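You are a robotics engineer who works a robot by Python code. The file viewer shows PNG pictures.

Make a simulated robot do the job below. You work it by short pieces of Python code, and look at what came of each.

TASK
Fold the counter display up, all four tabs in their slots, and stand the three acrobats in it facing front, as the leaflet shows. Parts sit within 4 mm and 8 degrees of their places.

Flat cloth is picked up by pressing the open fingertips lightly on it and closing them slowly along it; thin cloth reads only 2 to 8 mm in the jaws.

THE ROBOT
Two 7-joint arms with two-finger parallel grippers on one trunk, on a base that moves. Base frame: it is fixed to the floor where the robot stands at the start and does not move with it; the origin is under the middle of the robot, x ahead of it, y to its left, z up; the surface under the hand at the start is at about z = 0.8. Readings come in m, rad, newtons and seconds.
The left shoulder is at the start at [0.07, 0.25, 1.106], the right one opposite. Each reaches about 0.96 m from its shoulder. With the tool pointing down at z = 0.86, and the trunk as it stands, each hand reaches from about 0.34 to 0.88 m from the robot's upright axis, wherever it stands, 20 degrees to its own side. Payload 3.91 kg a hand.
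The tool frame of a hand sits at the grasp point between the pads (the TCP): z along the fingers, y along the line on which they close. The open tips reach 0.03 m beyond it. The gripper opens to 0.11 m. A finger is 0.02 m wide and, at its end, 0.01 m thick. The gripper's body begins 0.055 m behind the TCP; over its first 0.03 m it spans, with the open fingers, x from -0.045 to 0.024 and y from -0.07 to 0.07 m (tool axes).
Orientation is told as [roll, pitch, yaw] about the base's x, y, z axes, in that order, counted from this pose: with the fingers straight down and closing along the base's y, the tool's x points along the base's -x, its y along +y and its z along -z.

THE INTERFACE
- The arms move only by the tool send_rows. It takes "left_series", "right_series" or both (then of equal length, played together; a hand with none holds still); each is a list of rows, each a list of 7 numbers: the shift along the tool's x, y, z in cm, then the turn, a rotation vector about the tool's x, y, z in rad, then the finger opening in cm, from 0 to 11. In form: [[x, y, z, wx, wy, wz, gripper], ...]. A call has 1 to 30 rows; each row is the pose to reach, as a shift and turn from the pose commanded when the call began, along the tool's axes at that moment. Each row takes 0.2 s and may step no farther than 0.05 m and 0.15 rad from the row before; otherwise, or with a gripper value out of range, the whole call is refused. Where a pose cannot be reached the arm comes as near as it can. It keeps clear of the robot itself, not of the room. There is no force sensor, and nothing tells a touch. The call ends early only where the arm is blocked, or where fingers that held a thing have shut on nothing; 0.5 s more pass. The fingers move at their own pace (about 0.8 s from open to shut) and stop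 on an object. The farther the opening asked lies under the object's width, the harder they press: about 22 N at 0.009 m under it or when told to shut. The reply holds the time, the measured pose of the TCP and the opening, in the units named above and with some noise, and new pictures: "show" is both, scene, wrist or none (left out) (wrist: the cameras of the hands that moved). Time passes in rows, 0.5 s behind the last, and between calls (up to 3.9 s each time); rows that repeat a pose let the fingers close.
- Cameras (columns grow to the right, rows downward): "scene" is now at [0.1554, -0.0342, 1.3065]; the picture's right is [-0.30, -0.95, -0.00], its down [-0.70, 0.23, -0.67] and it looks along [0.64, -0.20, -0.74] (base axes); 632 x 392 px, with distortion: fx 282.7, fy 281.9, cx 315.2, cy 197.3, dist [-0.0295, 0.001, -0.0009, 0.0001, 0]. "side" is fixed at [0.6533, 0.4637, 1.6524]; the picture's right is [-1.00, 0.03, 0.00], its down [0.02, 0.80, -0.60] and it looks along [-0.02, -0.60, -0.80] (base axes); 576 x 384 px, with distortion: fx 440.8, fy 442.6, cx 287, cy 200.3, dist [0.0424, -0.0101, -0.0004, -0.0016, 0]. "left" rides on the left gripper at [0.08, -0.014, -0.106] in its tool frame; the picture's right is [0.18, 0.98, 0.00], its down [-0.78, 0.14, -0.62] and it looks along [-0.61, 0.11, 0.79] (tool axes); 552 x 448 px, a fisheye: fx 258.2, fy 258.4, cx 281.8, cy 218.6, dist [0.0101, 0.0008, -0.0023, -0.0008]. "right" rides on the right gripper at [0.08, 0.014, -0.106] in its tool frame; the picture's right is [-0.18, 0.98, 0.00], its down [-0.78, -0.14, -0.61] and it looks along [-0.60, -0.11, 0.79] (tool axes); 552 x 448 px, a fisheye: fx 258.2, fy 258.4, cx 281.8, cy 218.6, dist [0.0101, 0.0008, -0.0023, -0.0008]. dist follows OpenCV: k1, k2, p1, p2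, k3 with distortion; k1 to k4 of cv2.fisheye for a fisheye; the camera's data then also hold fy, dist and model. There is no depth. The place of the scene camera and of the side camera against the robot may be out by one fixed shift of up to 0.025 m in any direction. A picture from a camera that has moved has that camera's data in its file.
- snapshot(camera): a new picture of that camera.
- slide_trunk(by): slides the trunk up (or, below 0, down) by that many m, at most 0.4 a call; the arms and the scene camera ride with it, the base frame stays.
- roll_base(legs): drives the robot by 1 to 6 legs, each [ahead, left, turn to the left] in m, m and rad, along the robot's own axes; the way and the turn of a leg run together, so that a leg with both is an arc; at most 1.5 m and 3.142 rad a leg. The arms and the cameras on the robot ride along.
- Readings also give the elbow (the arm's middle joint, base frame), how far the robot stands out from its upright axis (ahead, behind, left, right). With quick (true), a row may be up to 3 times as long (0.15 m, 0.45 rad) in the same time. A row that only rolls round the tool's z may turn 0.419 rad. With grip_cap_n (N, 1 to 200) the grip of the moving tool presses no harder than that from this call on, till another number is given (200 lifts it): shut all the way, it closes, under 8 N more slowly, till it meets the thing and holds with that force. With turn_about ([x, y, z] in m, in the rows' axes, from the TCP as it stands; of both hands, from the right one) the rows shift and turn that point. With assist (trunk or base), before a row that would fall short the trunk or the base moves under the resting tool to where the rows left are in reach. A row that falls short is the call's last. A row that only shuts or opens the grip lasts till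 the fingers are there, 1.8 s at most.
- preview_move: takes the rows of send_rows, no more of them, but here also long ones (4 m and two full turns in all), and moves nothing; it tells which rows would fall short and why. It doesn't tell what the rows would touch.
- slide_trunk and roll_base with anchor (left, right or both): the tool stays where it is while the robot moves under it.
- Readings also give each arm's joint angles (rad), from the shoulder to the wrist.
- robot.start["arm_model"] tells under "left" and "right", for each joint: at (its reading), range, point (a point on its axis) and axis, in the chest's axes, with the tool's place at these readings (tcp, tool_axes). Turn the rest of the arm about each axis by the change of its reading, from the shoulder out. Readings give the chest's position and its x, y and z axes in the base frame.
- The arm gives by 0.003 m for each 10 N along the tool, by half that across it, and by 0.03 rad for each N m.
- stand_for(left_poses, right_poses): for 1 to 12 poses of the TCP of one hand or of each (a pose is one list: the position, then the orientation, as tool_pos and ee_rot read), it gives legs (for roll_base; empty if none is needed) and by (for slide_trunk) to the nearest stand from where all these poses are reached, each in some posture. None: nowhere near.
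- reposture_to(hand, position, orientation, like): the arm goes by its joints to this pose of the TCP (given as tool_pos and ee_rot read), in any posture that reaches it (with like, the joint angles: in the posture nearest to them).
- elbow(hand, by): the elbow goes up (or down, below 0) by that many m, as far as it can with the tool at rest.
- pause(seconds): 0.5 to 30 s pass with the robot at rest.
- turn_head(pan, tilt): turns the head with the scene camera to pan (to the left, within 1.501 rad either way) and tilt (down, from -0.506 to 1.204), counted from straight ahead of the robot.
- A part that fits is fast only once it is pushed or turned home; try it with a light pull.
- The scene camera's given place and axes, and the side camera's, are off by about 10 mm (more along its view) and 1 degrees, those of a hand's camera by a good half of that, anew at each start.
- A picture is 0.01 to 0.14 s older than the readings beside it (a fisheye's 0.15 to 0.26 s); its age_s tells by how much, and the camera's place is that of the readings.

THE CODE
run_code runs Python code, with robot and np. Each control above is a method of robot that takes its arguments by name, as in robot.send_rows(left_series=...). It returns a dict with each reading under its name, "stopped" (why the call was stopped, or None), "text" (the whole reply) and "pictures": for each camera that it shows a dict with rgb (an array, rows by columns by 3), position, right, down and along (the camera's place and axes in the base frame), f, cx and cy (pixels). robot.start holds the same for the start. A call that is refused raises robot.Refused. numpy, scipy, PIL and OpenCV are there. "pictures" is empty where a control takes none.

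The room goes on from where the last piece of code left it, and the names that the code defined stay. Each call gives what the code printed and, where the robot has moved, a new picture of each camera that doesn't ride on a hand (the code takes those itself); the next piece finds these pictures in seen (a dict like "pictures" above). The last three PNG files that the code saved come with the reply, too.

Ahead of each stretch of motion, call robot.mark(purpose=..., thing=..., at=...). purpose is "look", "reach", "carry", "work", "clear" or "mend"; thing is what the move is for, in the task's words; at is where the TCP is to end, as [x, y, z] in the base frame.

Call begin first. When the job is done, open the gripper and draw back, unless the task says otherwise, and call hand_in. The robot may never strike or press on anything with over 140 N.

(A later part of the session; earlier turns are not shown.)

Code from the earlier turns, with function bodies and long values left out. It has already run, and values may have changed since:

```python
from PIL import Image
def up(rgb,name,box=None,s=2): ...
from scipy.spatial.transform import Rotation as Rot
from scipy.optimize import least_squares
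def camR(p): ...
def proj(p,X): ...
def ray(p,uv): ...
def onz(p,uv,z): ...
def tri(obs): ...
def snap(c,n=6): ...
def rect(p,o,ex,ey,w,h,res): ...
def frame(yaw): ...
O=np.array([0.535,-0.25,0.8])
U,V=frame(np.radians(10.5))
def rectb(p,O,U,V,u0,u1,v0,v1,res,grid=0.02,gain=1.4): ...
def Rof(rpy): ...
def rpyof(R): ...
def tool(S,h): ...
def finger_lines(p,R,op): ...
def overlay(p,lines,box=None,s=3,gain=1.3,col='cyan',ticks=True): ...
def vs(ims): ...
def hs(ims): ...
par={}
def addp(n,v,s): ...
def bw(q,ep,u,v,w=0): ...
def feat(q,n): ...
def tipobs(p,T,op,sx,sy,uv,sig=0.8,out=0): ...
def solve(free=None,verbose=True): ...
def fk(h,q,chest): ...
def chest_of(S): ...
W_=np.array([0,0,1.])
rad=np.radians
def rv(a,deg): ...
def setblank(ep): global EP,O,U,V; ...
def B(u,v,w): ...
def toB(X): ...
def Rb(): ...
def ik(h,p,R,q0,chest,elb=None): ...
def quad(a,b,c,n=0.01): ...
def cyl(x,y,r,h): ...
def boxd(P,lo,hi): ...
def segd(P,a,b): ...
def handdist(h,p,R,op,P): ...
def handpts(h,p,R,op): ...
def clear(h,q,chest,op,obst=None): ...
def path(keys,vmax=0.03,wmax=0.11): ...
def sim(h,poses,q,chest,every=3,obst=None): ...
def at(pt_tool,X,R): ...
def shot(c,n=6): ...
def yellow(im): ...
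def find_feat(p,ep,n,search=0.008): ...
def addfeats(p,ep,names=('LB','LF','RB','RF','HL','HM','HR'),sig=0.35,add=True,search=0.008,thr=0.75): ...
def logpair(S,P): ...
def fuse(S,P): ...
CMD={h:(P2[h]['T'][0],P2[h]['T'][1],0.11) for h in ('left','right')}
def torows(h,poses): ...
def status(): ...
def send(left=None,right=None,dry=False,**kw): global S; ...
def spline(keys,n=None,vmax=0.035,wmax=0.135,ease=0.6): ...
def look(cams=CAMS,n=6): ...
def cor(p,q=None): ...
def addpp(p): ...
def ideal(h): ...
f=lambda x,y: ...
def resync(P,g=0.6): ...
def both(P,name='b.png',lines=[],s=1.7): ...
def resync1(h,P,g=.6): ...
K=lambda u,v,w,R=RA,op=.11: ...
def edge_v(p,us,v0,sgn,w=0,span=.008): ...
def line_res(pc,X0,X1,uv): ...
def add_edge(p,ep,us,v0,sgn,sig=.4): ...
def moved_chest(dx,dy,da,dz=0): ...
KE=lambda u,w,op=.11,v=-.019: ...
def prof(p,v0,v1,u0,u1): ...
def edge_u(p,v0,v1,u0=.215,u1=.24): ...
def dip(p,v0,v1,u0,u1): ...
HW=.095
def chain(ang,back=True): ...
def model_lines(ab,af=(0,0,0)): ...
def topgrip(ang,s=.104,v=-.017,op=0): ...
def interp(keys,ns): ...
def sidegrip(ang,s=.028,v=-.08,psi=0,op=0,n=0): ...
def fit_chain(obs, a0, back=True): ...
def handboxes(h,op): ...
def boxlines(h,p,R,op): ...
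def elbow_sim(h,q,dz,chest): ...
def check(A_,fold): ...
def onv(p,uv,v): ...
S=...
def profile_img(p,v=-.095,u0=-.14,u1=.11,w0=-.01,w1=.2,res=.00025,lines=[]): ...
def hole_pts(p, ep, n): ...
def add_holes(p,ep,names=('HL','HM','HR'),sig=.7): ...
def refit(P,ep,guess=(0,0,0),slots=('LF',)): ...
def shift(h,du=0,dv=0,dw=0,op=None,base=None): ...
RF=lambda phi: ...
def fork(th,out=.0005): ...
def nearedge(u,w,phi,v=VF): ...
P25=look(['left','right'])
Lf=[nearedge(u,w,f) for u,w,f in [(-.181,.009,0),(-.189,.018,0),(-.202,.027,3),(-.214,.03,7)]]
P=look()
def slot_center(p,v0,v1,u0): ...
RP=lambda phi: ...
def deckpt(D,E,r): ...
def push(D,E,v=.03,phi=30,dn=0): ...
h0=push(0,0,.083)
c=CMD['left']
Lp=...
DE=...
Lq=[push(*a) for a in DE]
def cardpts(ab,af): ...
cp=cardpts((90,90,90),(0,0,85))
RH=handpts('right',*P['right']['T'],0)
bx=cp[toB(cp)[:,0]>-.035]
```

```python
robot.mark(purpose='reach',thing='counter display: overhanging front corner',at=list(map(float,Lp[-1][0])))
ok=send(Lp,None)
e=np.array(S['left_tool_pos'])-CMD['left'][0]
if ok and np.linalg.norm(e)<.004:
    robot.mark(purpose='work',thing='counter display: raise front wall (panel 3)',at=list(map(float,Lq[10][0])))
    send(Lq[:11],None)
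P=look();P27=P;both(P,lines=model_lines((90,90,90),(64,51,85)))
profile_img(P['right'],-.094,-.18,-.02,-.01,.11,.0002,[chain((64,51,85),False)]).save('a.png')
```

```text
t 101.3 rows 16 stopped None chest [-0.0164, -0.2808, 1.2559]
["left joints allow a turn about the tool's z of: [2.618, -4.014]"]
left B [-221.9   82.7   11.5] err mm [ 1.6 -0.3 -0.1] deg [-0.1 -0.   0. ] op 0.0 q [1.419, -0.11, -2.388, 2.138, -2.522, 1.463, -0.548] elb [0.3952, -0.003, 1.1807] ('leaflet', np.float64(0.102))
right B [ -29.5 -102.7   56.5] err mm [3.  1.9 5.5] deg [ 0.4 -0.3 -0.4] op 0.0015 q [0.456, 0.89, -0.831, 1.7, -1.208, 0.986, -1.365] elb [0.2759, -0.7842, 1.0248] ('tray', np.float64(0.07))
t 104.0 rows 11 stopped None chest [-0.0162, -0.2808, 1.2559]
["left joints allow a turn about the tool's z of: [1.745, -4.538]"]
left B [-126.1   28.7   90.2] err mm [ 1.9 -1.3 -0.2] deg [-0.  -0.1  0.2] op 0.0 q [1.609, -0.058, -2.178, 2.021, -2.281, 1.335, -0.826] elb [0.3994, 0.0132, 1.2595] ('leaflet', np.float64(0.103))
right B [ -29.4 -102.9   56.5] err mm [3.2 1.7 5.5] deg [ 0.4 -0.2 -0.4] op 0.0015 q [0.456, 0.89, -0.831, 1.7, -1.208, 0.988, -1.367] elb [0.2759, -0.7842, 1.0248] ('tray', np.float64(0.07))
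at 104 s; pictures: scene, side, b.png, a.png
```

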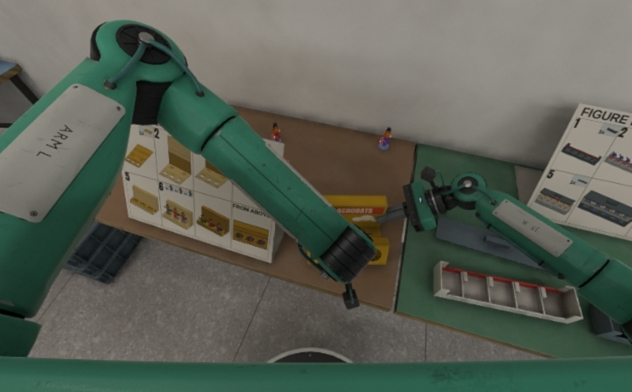

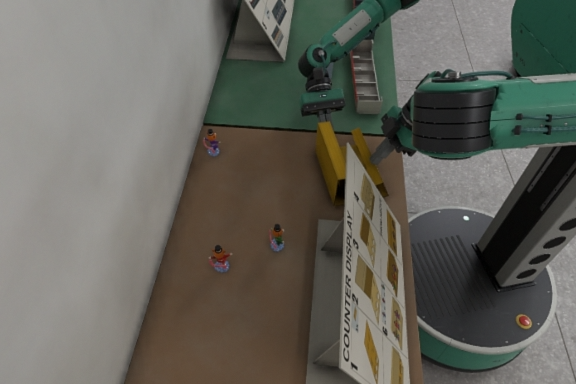

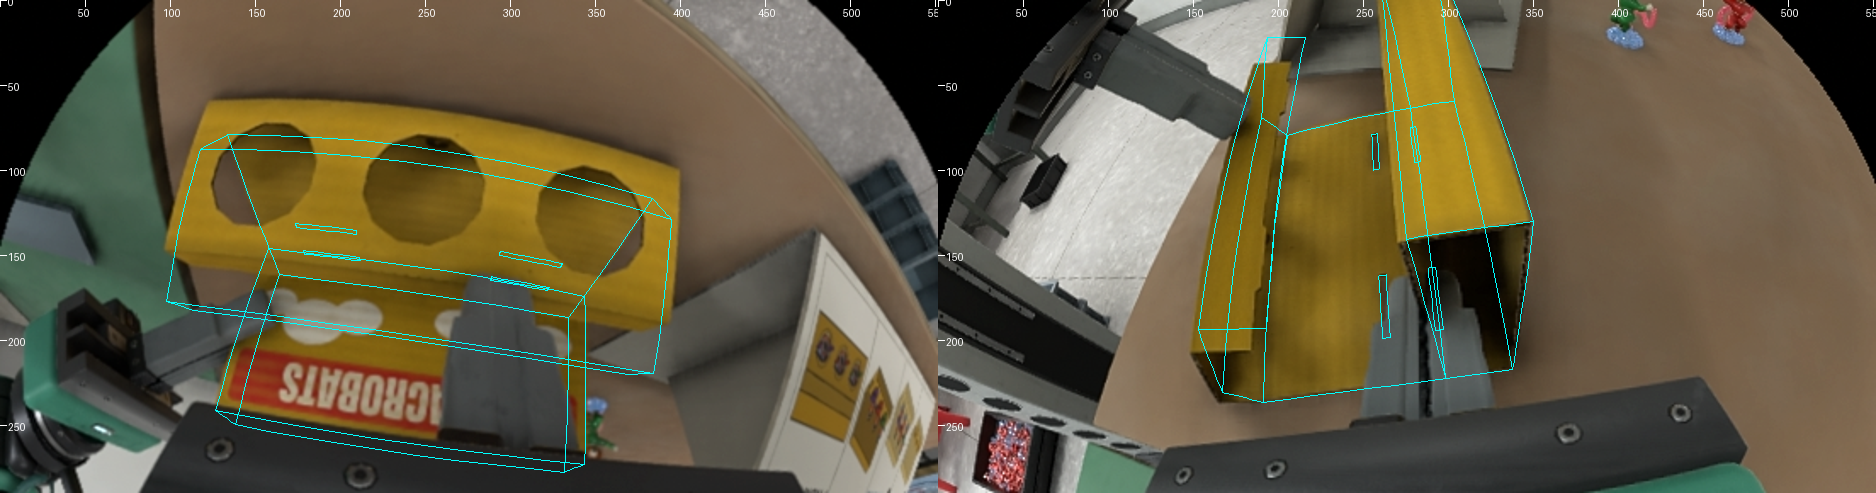

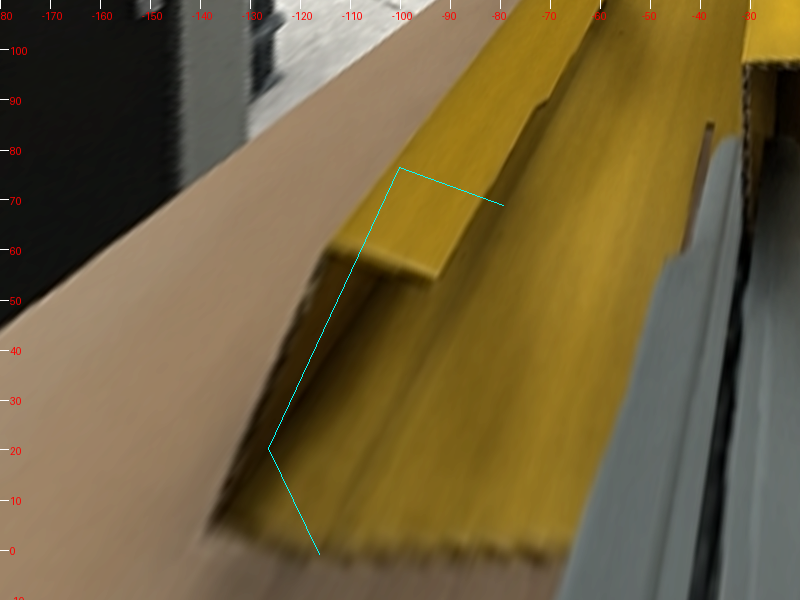

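```python
resync1('left',P,.5)
def lead(u,w,phi,op=.04,v=.03):
    R=RP(phi);return at([-.01,0,.03],B(u,v,w),R),R,op
def hook(D,E,phi,d=.018,op=.04,v=.03):
    R=RP(phi);x=deckpt(D,E,.0495);return at([-.01,0,.03-d],B(x[0],v,x[1]),R),R,op
c=CMD['left'];print('lead now',toB(c[0]+c[1]@[-.01,0,.03]))
Lp=spline([c,lead(-.135,.073,34,0),lead(-.18,.066,44,.04),lead(-.186,.042,50)],vmax=.02)
Lq=[lead(-.172,.038,50),lead(-.158,.037,50),hook(8,62,50,.02),hook(9,76,50,.02),hook(11,88,50,.02),hook(16,94,49),hook(27,86,47),hook(38,78,45),hook(49,70,42),hook(60,62,40)]
q=sim('left',Lp+Lq,S['left_joint angles'],chest_of(S),4)
print([np.round(toB(k[0]+k[1]@[-.01,0,.03])*1000) for k in Lq])
robot.mark(purpose='mend',thing='counter display: raise front wall (panel 3)',at=list(map(float,Lp[-1][0])))
send(Lp,None)
P=look();P28=P;both(P,lines=model_lines((90,90,90),(7,50,85)))
profile_img(P['right'],-.094,-.22,-.06,-.01,.11,.0002,[chain((7,50,85),False)]).save('a.png')
```

```text
lead now [-0.1031  0.0296  0.0696]
0 [ 0.391 -0.266  0.893] [ 1.6  -0.07 -2.19  2.03 -2.3   1.35 -0.8 ] err 0.00 elb [0.4  0.01 1.26] ('leaflet', np.float64(0.107))
4 [ 0.324 -0.278  0.886] [ 1.52 -0.24 -2.27  2.12 -2.43  1.65 -0.54] err 0.00 elb [ 0.4  -0.06  1.22] ('leaflet', np.float64(0.126))
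8 [ 0.324 -0.278  0.851] [ 1.44 -0.33 -2.4   2.04 -2.54  1.74 -0.45] err 0.00 elb [ 0.39 -0.09  1.19] ('leaflet', np.float64(0.105))
12 [ 0.379 -0.268  0.853] [ 1.51 -0.26 -2.4   1.98 -2.56  1.61 -0.52] err 0.00 elb [ 0.4  -0.07  1.22] ('leaflet', np.float64(0.112))
16 [ 0.401 -0.264  0.864] [ 1.57 -0.18 -2.32  1.98 -2.47  1.44 -0.64] err 0.00 elb [ 0.4  -0.03  1.24] ('leaflet', np.float64(0.101))
17 [ 0.407 -0.263  0.866] [ 1.58 -0.16 -2.31  1.98 -2.44  1.4  -0.67] err 0.00 elb [ 0.4  -0.02  1.25] ('leaflet', np.float64(0.096))
[array([-172.,   30.,   38.]), array([-158.,   30.,   37.]), array([-142.,   30.,   36.]), array([-129.,   30.,   39.]), array([-117.,   30.,   40.]), array([-109.,   30.,   41.]), array([-105.,   30.,   43.]), array([-101.,   30.,   46.]), array([-96.,  30.,  47.]), array([-91.,  30.,  48.])]
t 106.7 rows 8 stopped None chest [-0.0164, -0.2812, 1.2557]
["left joints allow a turn about the tool's z of: [2.618, -3.84]"]
left B [-215.6   30.1   53.8] err mm [-0.2  0.1  0.2] deg [ 0.1 -0.  -0.2] op 0.0399 q [1.395, -0.304, -2.365, 2.07, -2.567, 1.815, -0.485] elb [0.3888, -0.0815, 1.1759] ('leaflet', np.float64(0.095))
right B [ -29.5 -102.7   56.4] err mm [3.  1.9 5.4] deg [ 0.5 -0.2 -0.4] op 0.0015 q [0.456, 0.888, -0.831, 1.7, -1.206, 0.988, -1.367] elb [0.2764, -0.7825, 1.0241] ('tray', np.float64(0.07))
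at 107 s; pictures: scene, side, b.png, a.png
```

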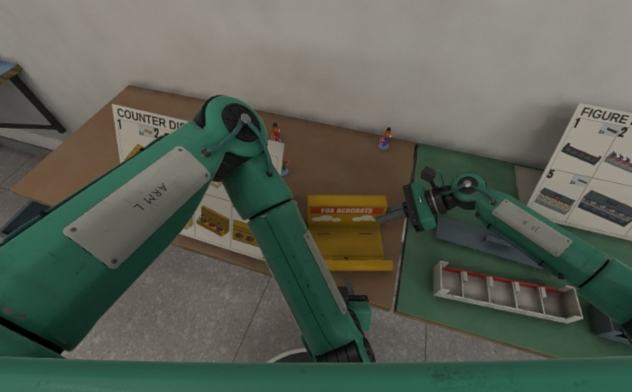

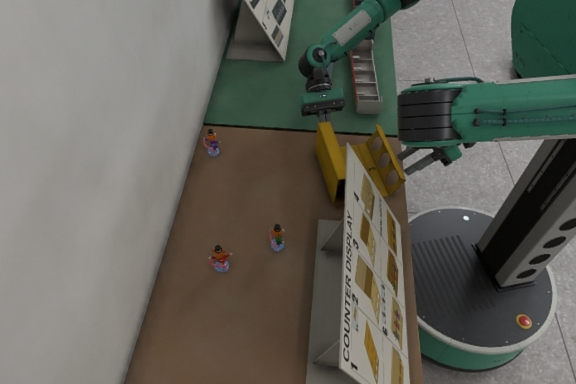

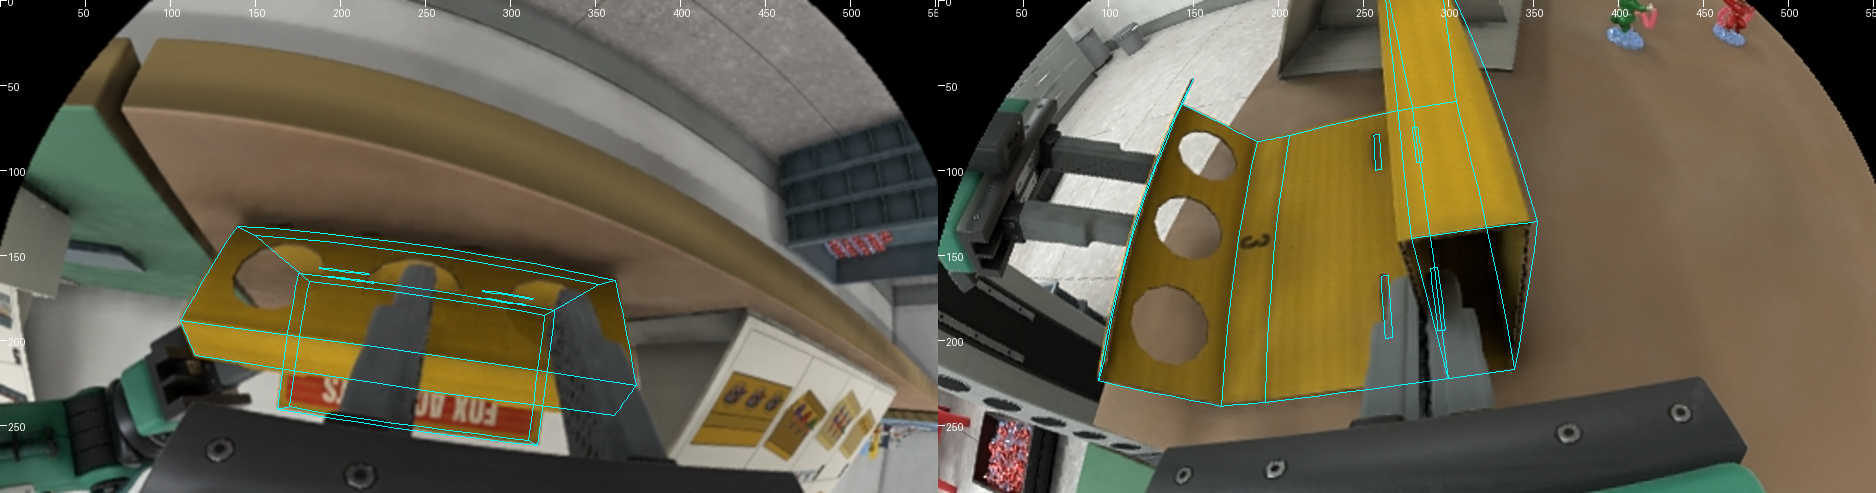

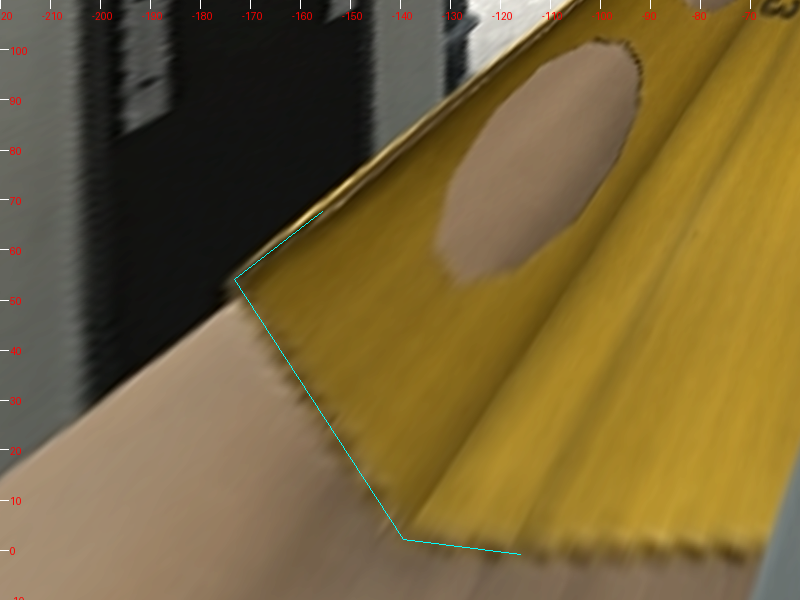

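```python
robot.mark(purpose='work',thing='counter display: raise front wall (panel 3)',at=list(map(float,Lq[-1][0])))
send(Lq,None)
P=look();P29=P;both(P,lines=model_lines((90,90,90),(60,62,85)))
profile_img(P['right'],-.094,-.18,-.02,-.01,.11,.0002,[chain((60,62,85),False)]).save('a.png')
overlay(cor(P['left']),[],(100,60,420,260),4).save('c.png')
```

```text
t 109.2 rows 10 stopped None chest [-0.016, -0.2809, 1.2556]
["left joints allow a turn about the tool's z of: [1.222, -4.189]"]
left B [-119.7   29.8   62.9] err mm [-2.1 -0.2 -1.8] deg [ 0.   0.1 -0.2] op 0.0401 q [1.553, -0.126, -2.281, 1.988, -2.466, 1.438, -0.703] elb [0.4017, -0.0113, 1.2328] ('leaflet', np.float64(0.098))
right B [ -29.8 -104.5   57. ] err mm [2.8 0.1 6. ] deg [ 1.  -0.2 -1.1] op 0.0017 q [0.45, 0.89, -0.826, 1.7, -1.201, 0.981, -1.367] elb [0.2754, -0.7833, 1.0227] ('tray', np.float64(0.069))
at 109 s; pictures: scene, side, b.png, a.png, c.png
```

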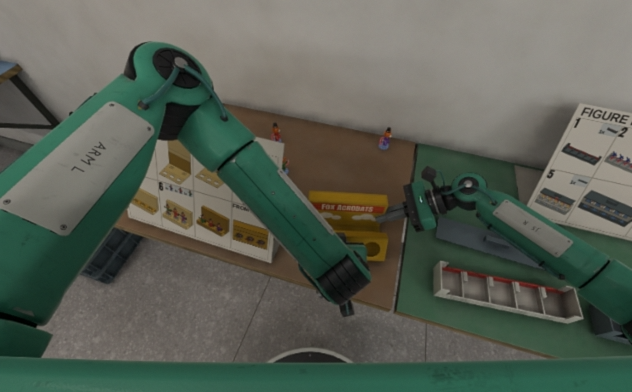

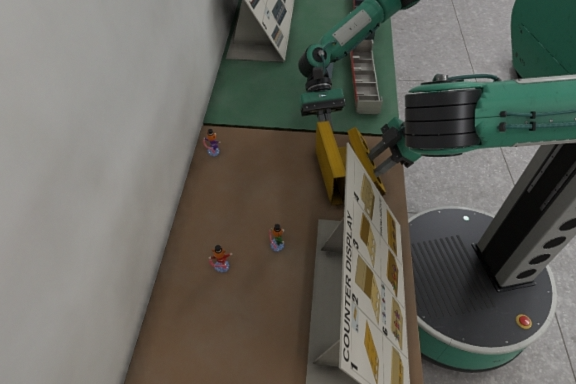

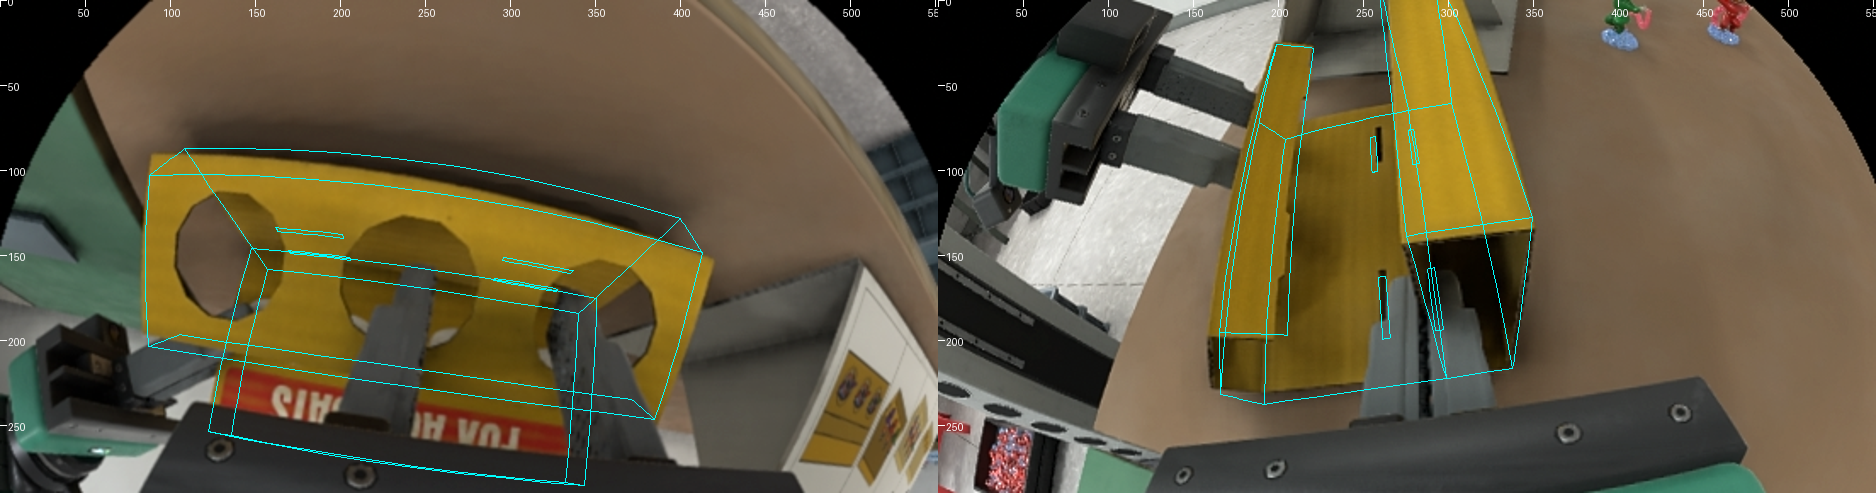

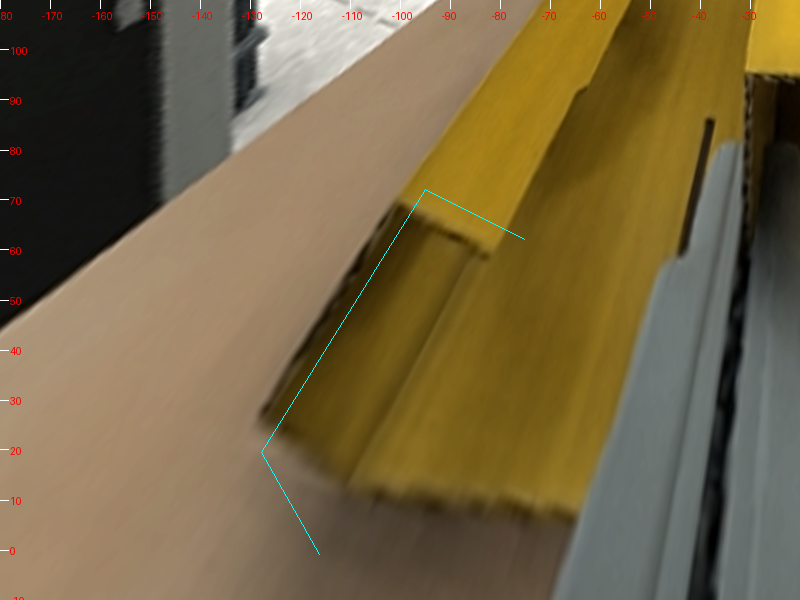

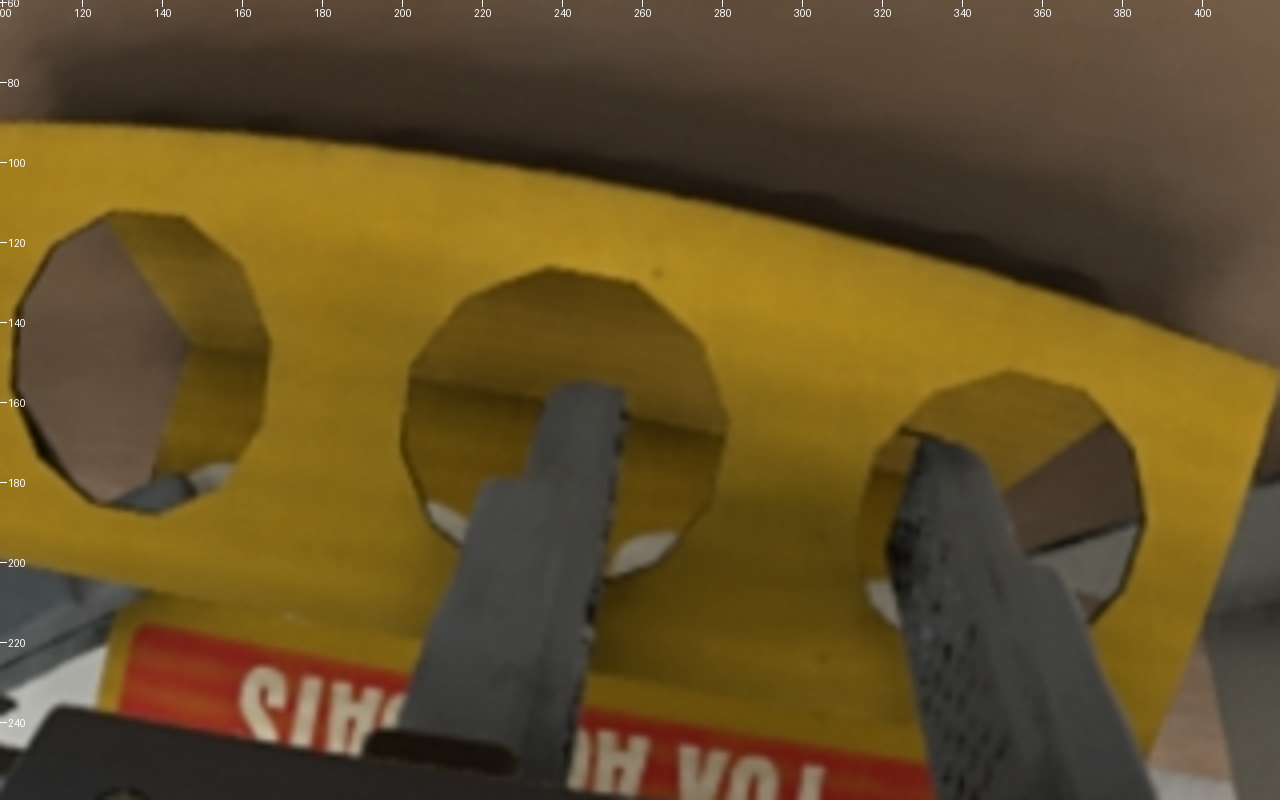

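```python
c=CMD['left']
g=hook(33,97,38,d=.017,op=0)
print(toB(c[0]),toB(g[0]))
Lp=path([(c[0],c[1],0.),g+(3,)])+[g,g]
robot.mark(purpose='work',thing='counter display: grip the deck by its web',at=list(map(float,g[0])))
send(Lp,None)
P=look();P30=P;both(P,lines=model_lines((90,90,90),(33,97,85)))
profile_img(P['right'],-.094,-.18,-.02,-.01,.11,.0002,[chain((33,97,85),False)]).save('a.png')
overlay(cor(P['left']),[],(100,60,420,260),4).save('c.png')
```

```text
[-0.1176  0.03    0.0647] [-0.1204  0.03    0.0545]
t 110.3 rows 5 stopped None chest [-0.0166, -0.2807, 1.2557]
["left joints allow a turn about the tool's z of: [2.618, -4.189]"]
left B [-121.5   31.    54.6] err mm [-1.1  1.   0.1] deg [ 0.2 -0.2 -0.2] op 0.0232 q [1.538, -0.122, -2.283, 1.972, -2.454, 1.412, -0.719] elb [0.4006, -0.0114, 1.2263] ('leaflet', np.float64(0.096))
right B [ -31.  -102.5   56.7] err mm [1.5 2.1 5.7] deg [-0.1 -0.4 -0.6] op 0.0013 q [0.459, 0.89, -0.834, 1.705, -1.216, 0.983, -1.356] elb [0.2774, -0.7885, 1.0255] ('tray', np.float64(0.071))
at 110 s; pictures: scene, side, b.png, a.png, c.png
```

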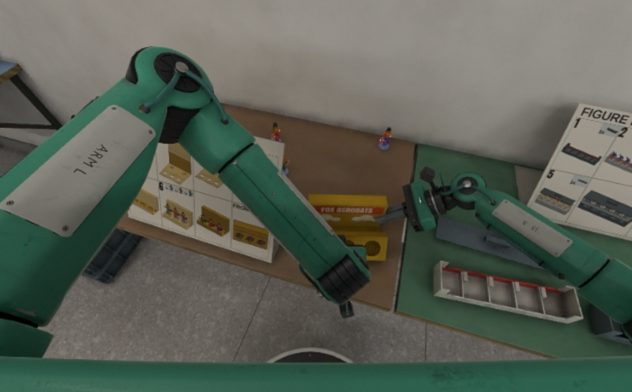

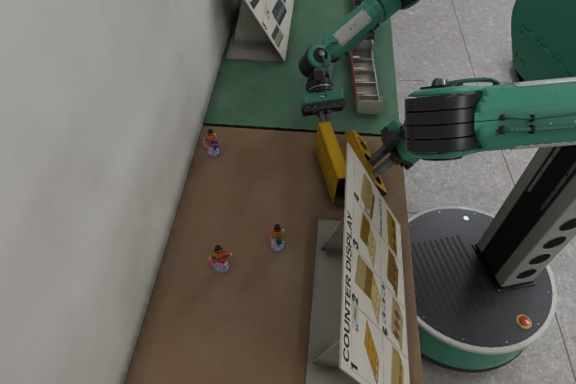

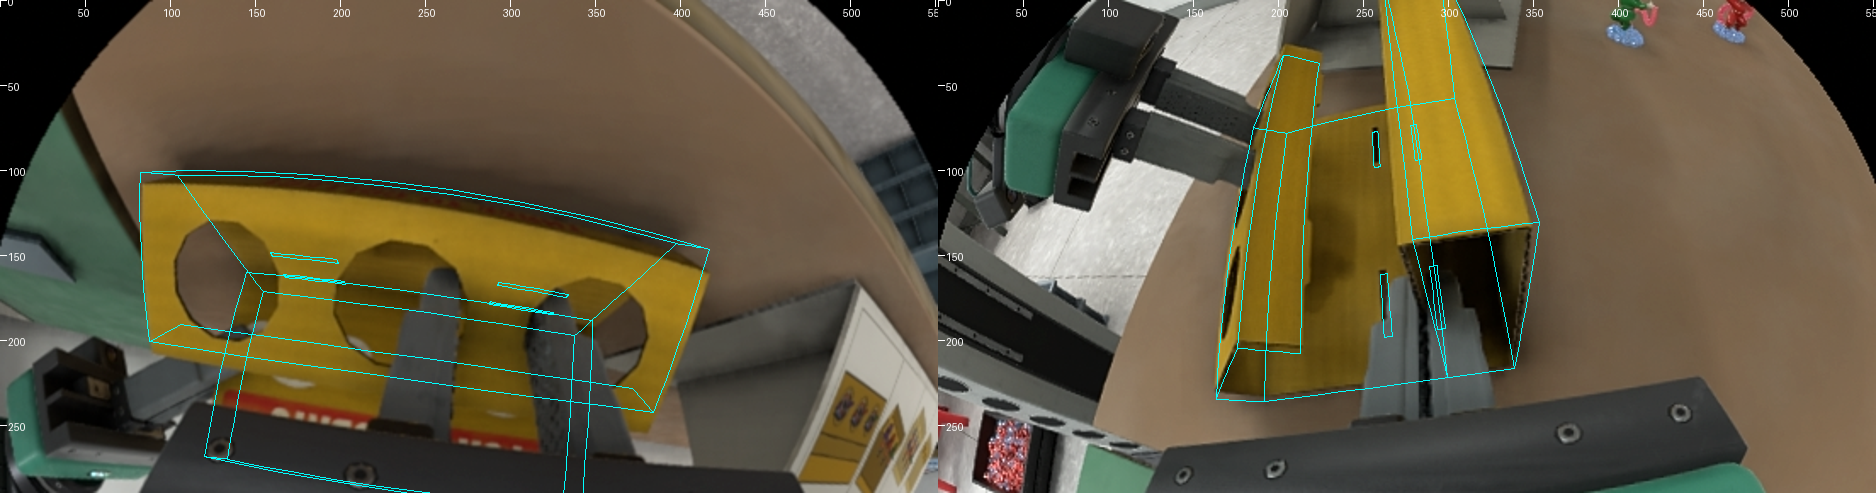

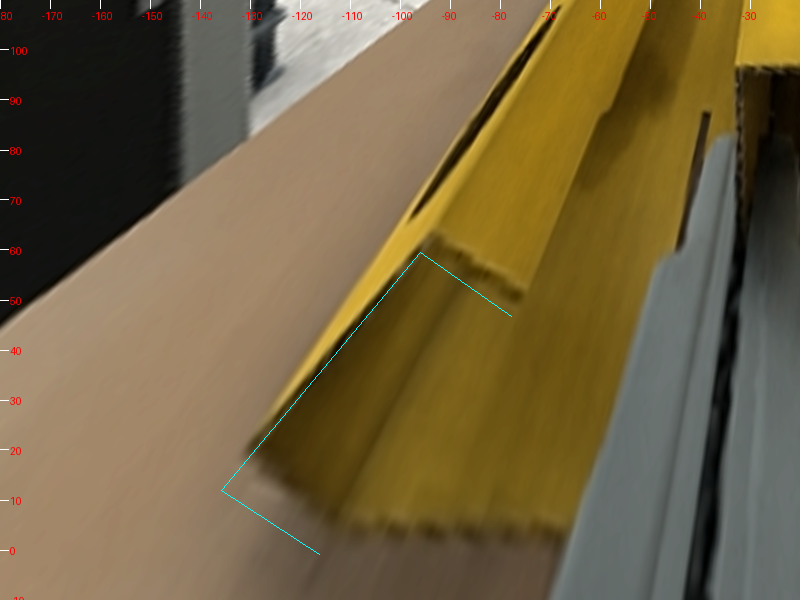

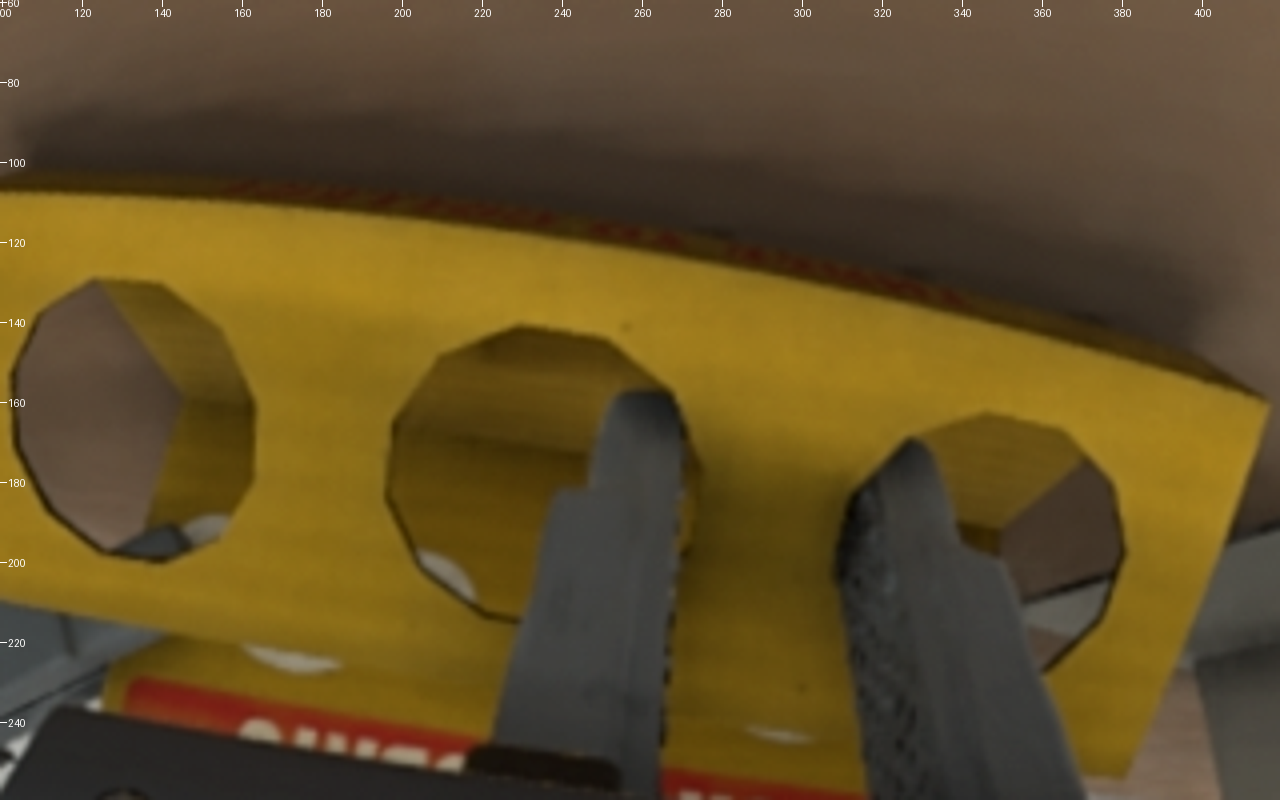

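```python
GP=np.array([-.0015,0,.0165])
def web(D,E,phi,dn=0,op=0):
    e=chain((D,E,0),False)[1];T=rad(D+E);x=e+.031*np.array([-np.cos(T),np.sin(T)]);R=RP(phi)
    return at(GP,B(x[0],.03,x[1]-dn),R),R,op
Lp=[web(*a) for a in interp([(50,81,38),(52,93,31),(62,96,24),(78,89,18),(90,81,14)],[2,2,3,3])]
print(toB(CMD['left'][0]),toB(web(50,81,38)[0]))
q=sim('left',Lp,S['left_joint angles'],chest_of(S),4)
robot.mark(purpose='work',thing='counter display: fold the deck over',at=list(map(float,Lp[-1][0])))
send(Lp,None)
P=look();P31=P;ML=model_lines((90,90,90),(90,81,85));both(P,lines=ML)
profile_img(P['right'],-.094,-.15,-.01,-.01,.07,.00015,[chain((90,81,85),False)]).save('a.png')
overlay(cor(P['left']),[],(100,40,440,260),4,gain=2.).save('c.png')
```

```text
[-0.1204  0.03    0.0545] [-0.1221  0.03    0.0527]
0 [ 0.406 -0.263  0.853] [ 1.54 -0.1  -2.27  1.95 -2.41  1.35 -0.77] err 0.00 elb [ 0.4  -0.    1.23] ('leaflet', np.float64(0.092))
4 [ 0.421 -0.26   0.847] [ 1.55 -0.02 -2.21  1.87 -2.2   1.16 -0.98] err 0.00 elb [0.4  0.03 1.23] ('leaflet', np.float64(0.08))
8 [ 0.431 -0.259  0.845] [ 1.55  0.01 -2.18  1.81 -2.06  1.09 -1.13] err 0.00 elb [0.4  0.04 1.23] ('leaflet', np.float64(0.073))
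9 [ 0.433 -0.258  0.845] [ 1.54  0.02 -2.17  1.8  -2.03  1.08 -1.16] err 0.00 elb [0.4  0.04 1.23] ('leaflet', np.float64(0.069))
t 112.7 rows 10 stopped None chest [-0.0185, -0.2797, 1.2549]
["left joints allow a turn about the tool's z of: [2.094, -4.887]"]
left B [-93.   30.6  45.2] err mm [-2.2  0.6  2. ] deg [ 0.4  0.2 -0.5] op 0.023 q [1.557, 0.012, -2.175, 1.82, -2.019, 1.082, -1.159] elb [0.3963, 0.0443, 1.2384] ('leaflet', np.float64(0.075))
right B [ -29.9 -103.3   57. ] err mm [2.7 1.3 6. ] deg [-0.1 -0.4 -0.9] op 0.0013 q [0.456, 0.892, -0.833, 1.705, -1.218, 0.976, -1.356] elb [0.2766, -0.7866, 1.024] ('tray', np.float64(0.069))
at 113 s; pictures: scene, side, b.png, a.png, c.png
```

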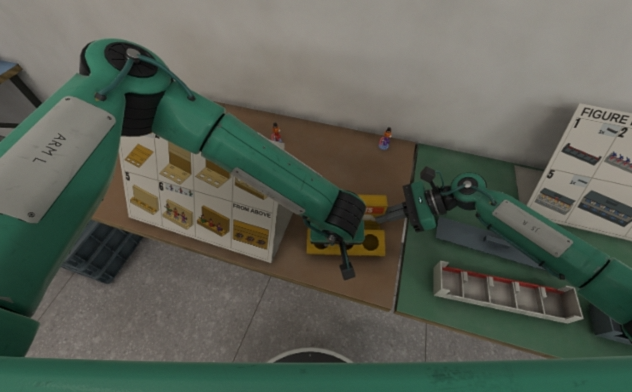

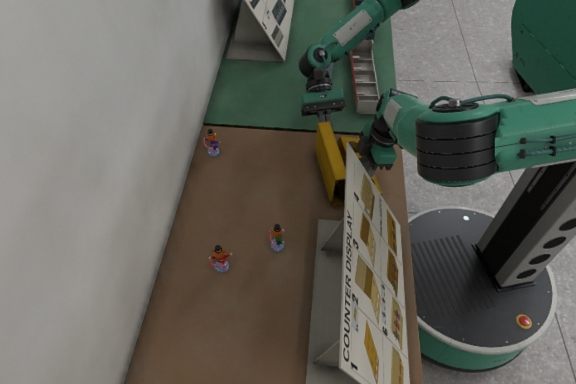

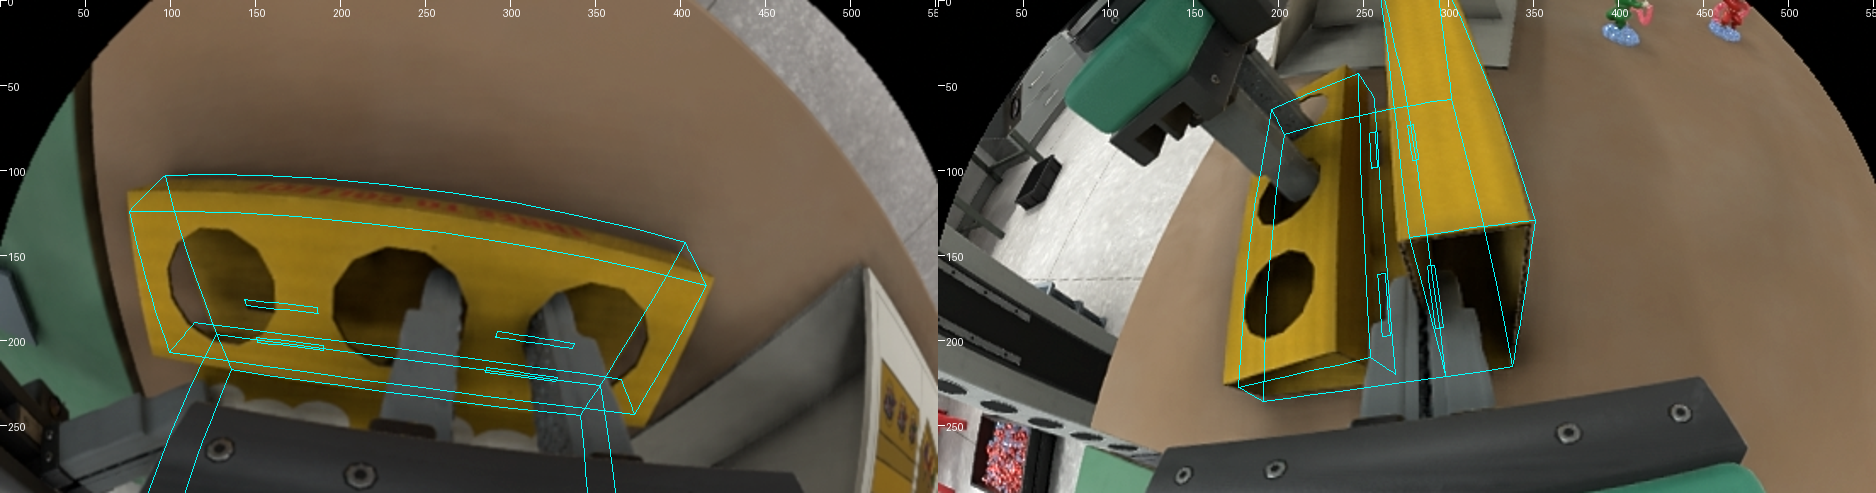

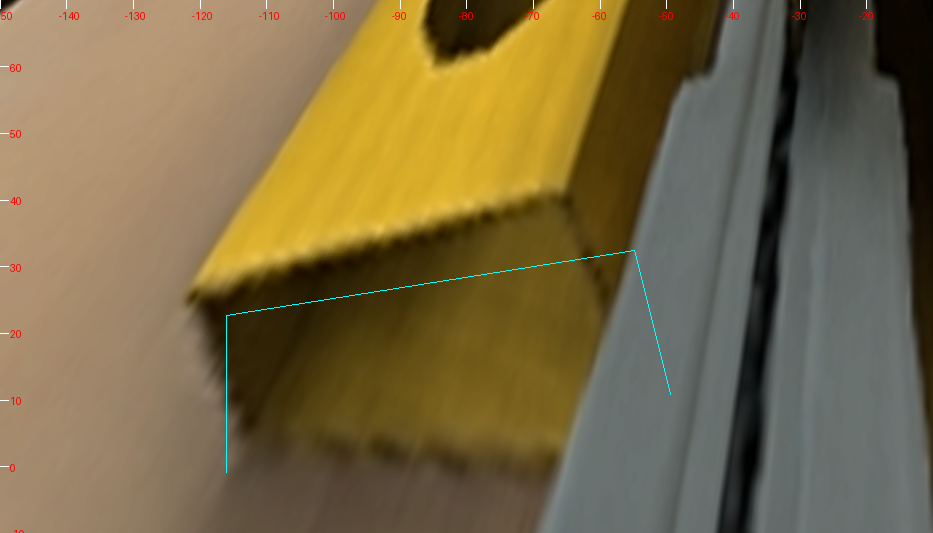

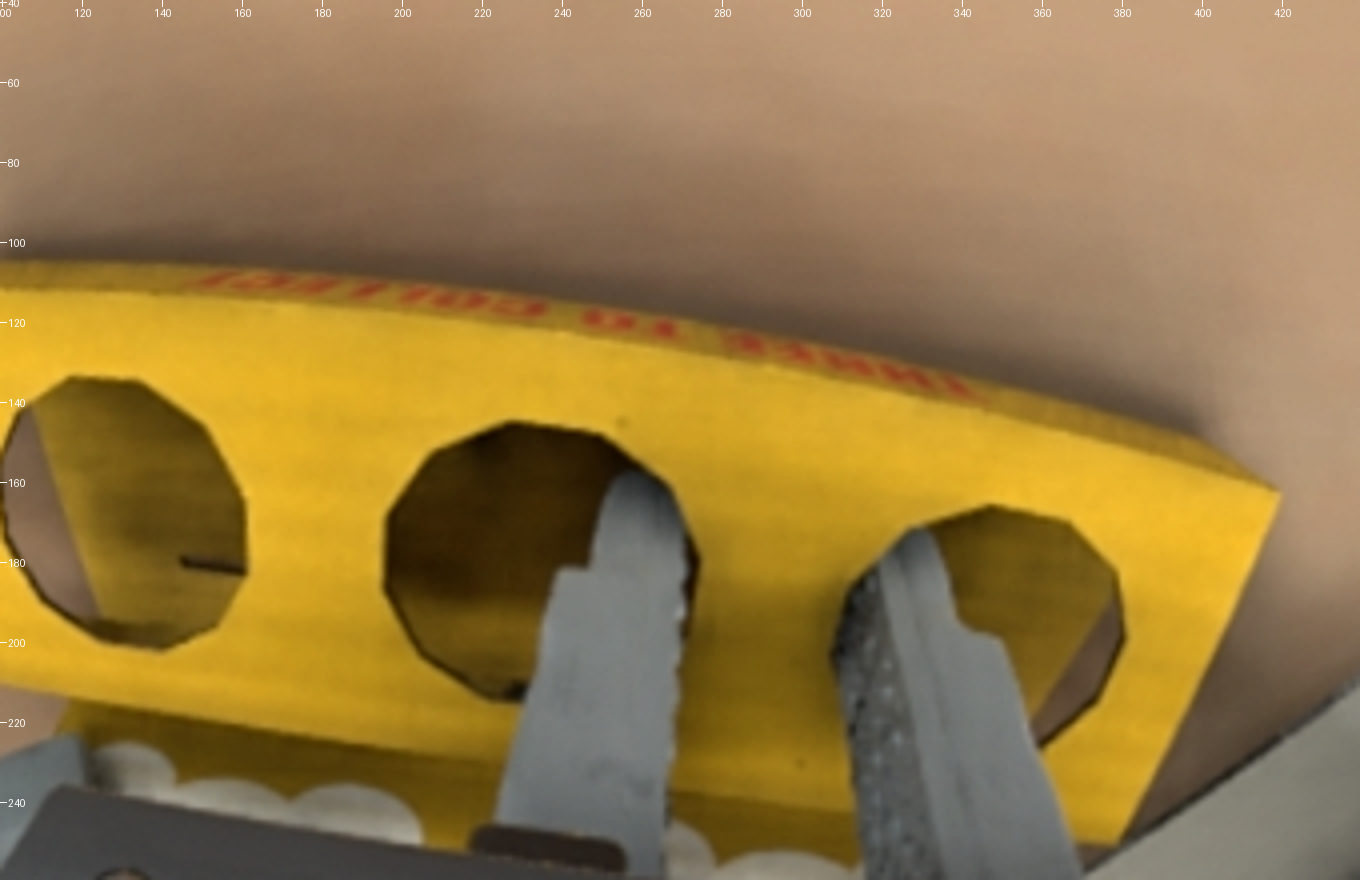

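```python
hs([overlay(cor(P['right']),[],(160,180,280,250),7),overlay(cor(P['right']),[],(180,20,280,90),7)]).save('a.png')
hs([overlay(cor(P['left']),[],(60,90,180,230),6,gain=2.),overlay(cor(P['left']),[],(340,130,440,265),6,gain=2.)]).save('b.png')
```

```text
at 113 s; pictures: a.png, b.png
```

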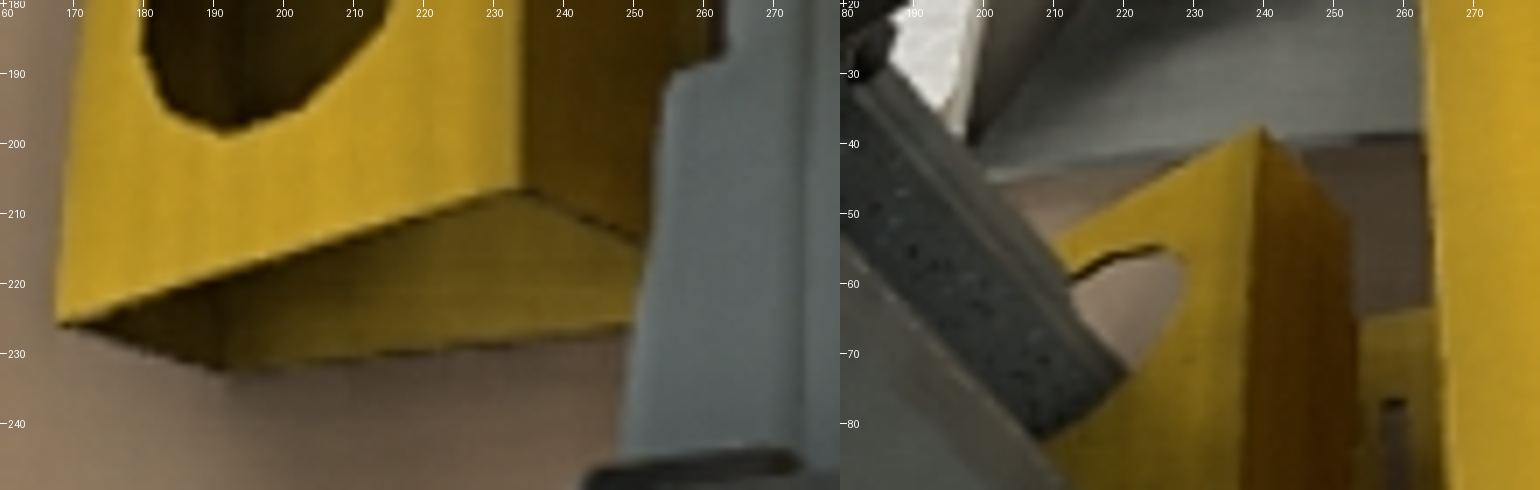

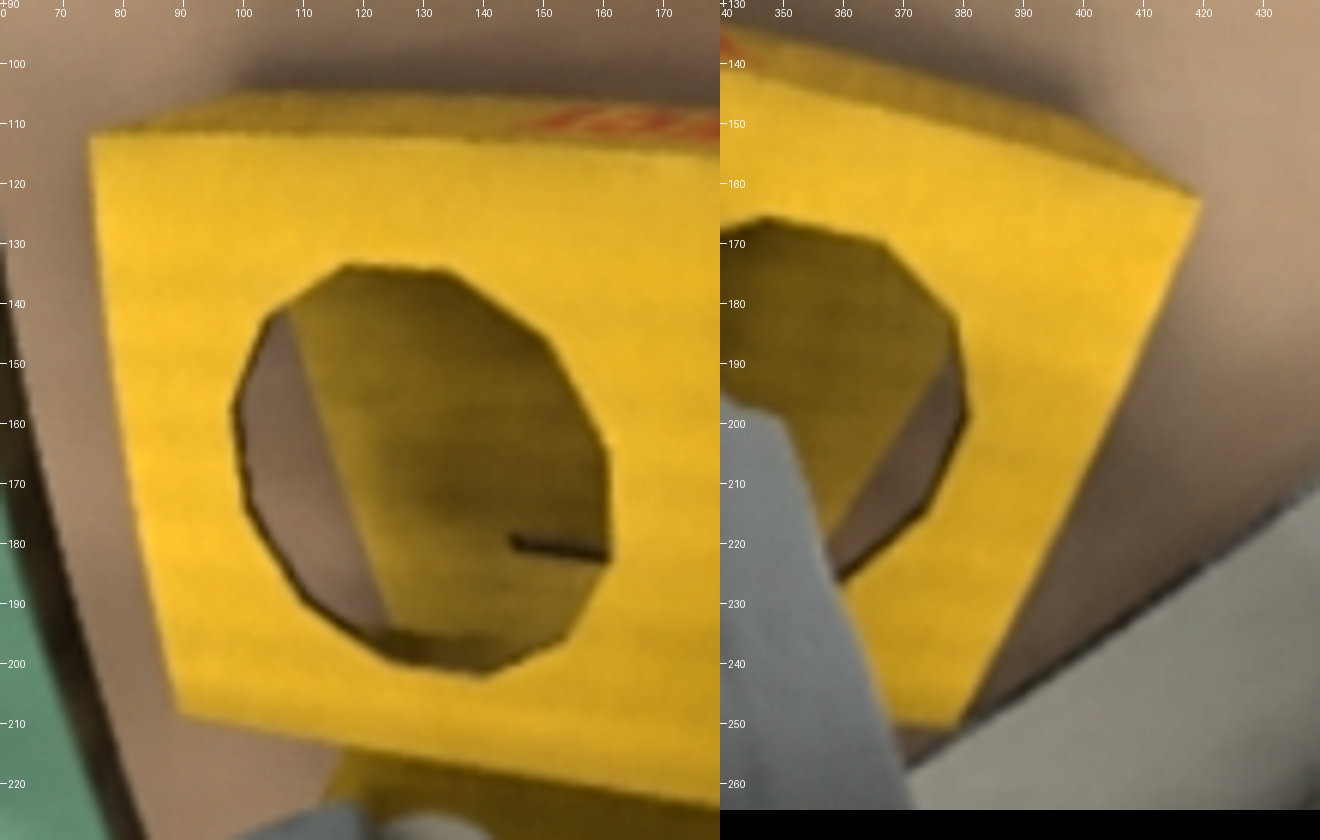

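```python
def outer(ang,back=False):
    c=chain(ang,back);s=1 if back else -1;T=np.r_[0,np.cumsum(rad(np.array(ang,float)))]
    n=np.stack([s*np.sin(T),-np.cos(T)],1);o=c.copy()
    for i in range(3): m=n[i]+n[i+1];o[i]+=.0007*m/np.linalg.norm(m)
    o[3]+=.0008*n[3];return o
def fit_state(obs,a0,b0=(90,90,90)):
    def pt(x,k,v):
        if isinstance(k,tuple): u,w=k
        elif k in 'DEFT': u,w=outer(x[:3])['DEFT'.index(k)]
        else: u,w=outer(x[9:12],True)['ABCZ'.index(k)]
        q=Rot.from_rotvec(rad(x[6:9])).apply([u+.06,v,w])+x[3:6]/1000;return B(q[0]-.06,q[1],q[2])
    def res(x):
        r=[]
        for p,k,v,uv in obs:
            X=pt(x,k,v)+({'left':.5,'right':-.5}.get(p['cam'],0))*x[12:15]/1000;r.append(proj(cor(p),X)-uv)
        return np.concatenate(r+[(x[:3]-a0)/20,x[3:6]/[20,20,.7],x[6:9]/[1,2,10],(x[9:12]-b0)/20,x[12:15]/1.2])
    o=least_squares(res,np.r_[a0,np.zeros(6),b0,0,0,0]);x=o.x
    print('DEF',np.round(x[:3],1),'shift',np.round(x[3:6],1),'rot',np.round(x[6:9],1),'ABC',np.round(x[9:12],1),'camdiff',np.round(x[12:],1));print(np.round(o.fun[:2*len(obs)],1));print('tip',chain(x[:3],False)[3]*1000);return x
Lc,Rc=P['left'],P['right']
x=fit_state([(Rc,'E',-HW,(167.5,225.8)),(Rc,'D',-HW,(192,233)),(Rc,'F',-HW,(234,206)),(Rc,'F',HW,(239.7,37.5)),(Rc,'T',HW,(252.3,50.5)),(Rc,(-.054,0),.072,(258.5,76.5)),
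 (Lc,'E',-HW,(74.3,111.8)),(Lc,'D',-HW,(98.5,104.2)),(Lc,'F',-HW,(89.3,208.3)),(Lc,'E',HW,(420,162.5)),(Lc,'D',HW,(399.5,149.5)),(Lc,'F',HW,(378.8,250.5)),(Lc,(-.054,0),-.072,(144,179.8))],np.array([70,95,85.]))
```

```text
DEF [67.6 93.9 85.5] shift [3.2 0.3 0.2] rot [-0.1  0.4 -1.3] ABC [90. 90. 90.] camdiff [ 1.  -1.  -0.1]
[-0.1  0.5 -0.5  0.5  0.3 -0.3 -0.1 -0.2  0.2  0.3  0.7 -0.   0.1 -0.4
  0.1  0.2 -0.2  0.3 -0.3 -0.3  1.  -0.1 -0.3  0.1  0.3  0. ]
tip [-57.4796  20.1158]
at 113 s; pictures: none, as the robot has not moved
```

```python
Lp=[shift('left',a,0,b) for a,b in [(.0005,-.001),(.003,-.003),(.006,-.005),(.009,-.0065),(.0105,-.007)]]
Rp=[shift('right',dw=-.002)]
robot.mark(purpose='work',thing='counter display: front tabs into their slots',at=list(map(float,Lp[-1][0])))
send(Lp,Rp)
P=look();P32=P
def show_front(P):
    hs([overlay(cor(P['right']),[],(160,180,280,250),7),overlay(cor(P['right']),[],(190,30,280,110),7,gain=1.8)]).save('a.png')
    hs([overlay(cor(P['left']),[],(60,80,180,230),6,gain=2.),overlay(cor(P['left']),[],(340,115,440,265),6,gain=2.)]).save('b.png')
show_front(P)
```

```text
t 114.2 rows 5 stopped None chest [-0.0184, -0.2791, 1.2547]
["left joints allow a turn about the tool's z of: [1.92, -4.887]", "right joints allow a turn about the tool's z of: [5.411, -1.571]"]
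left B [-81.8  31.4  38.3] err mm [-1.5  1.4  2.1] deg [ 0.3  0.2 -0.7] op 0.023 q [1.546, 0.014, -2.178, 1.78, -2.012, 1.063, -1.197] elb [0.3983, 0.0399, 1.2327] ('leaflet', np.float64(0.065))
right B [ -29.8 -103.3   56.9] err mm [2.8 1.3 7.9] deg [ 0.2 -0.5 -0.6] op 0.0013 q [0.454, 0.89, -0.831, 1.702, -1.215, 0.977, -1.363] elb [0.2766, -0.7866, 1.024] ('tray', np.float64(0.069))
at 114 s; pictures: scene, side, a.png, b.png
```

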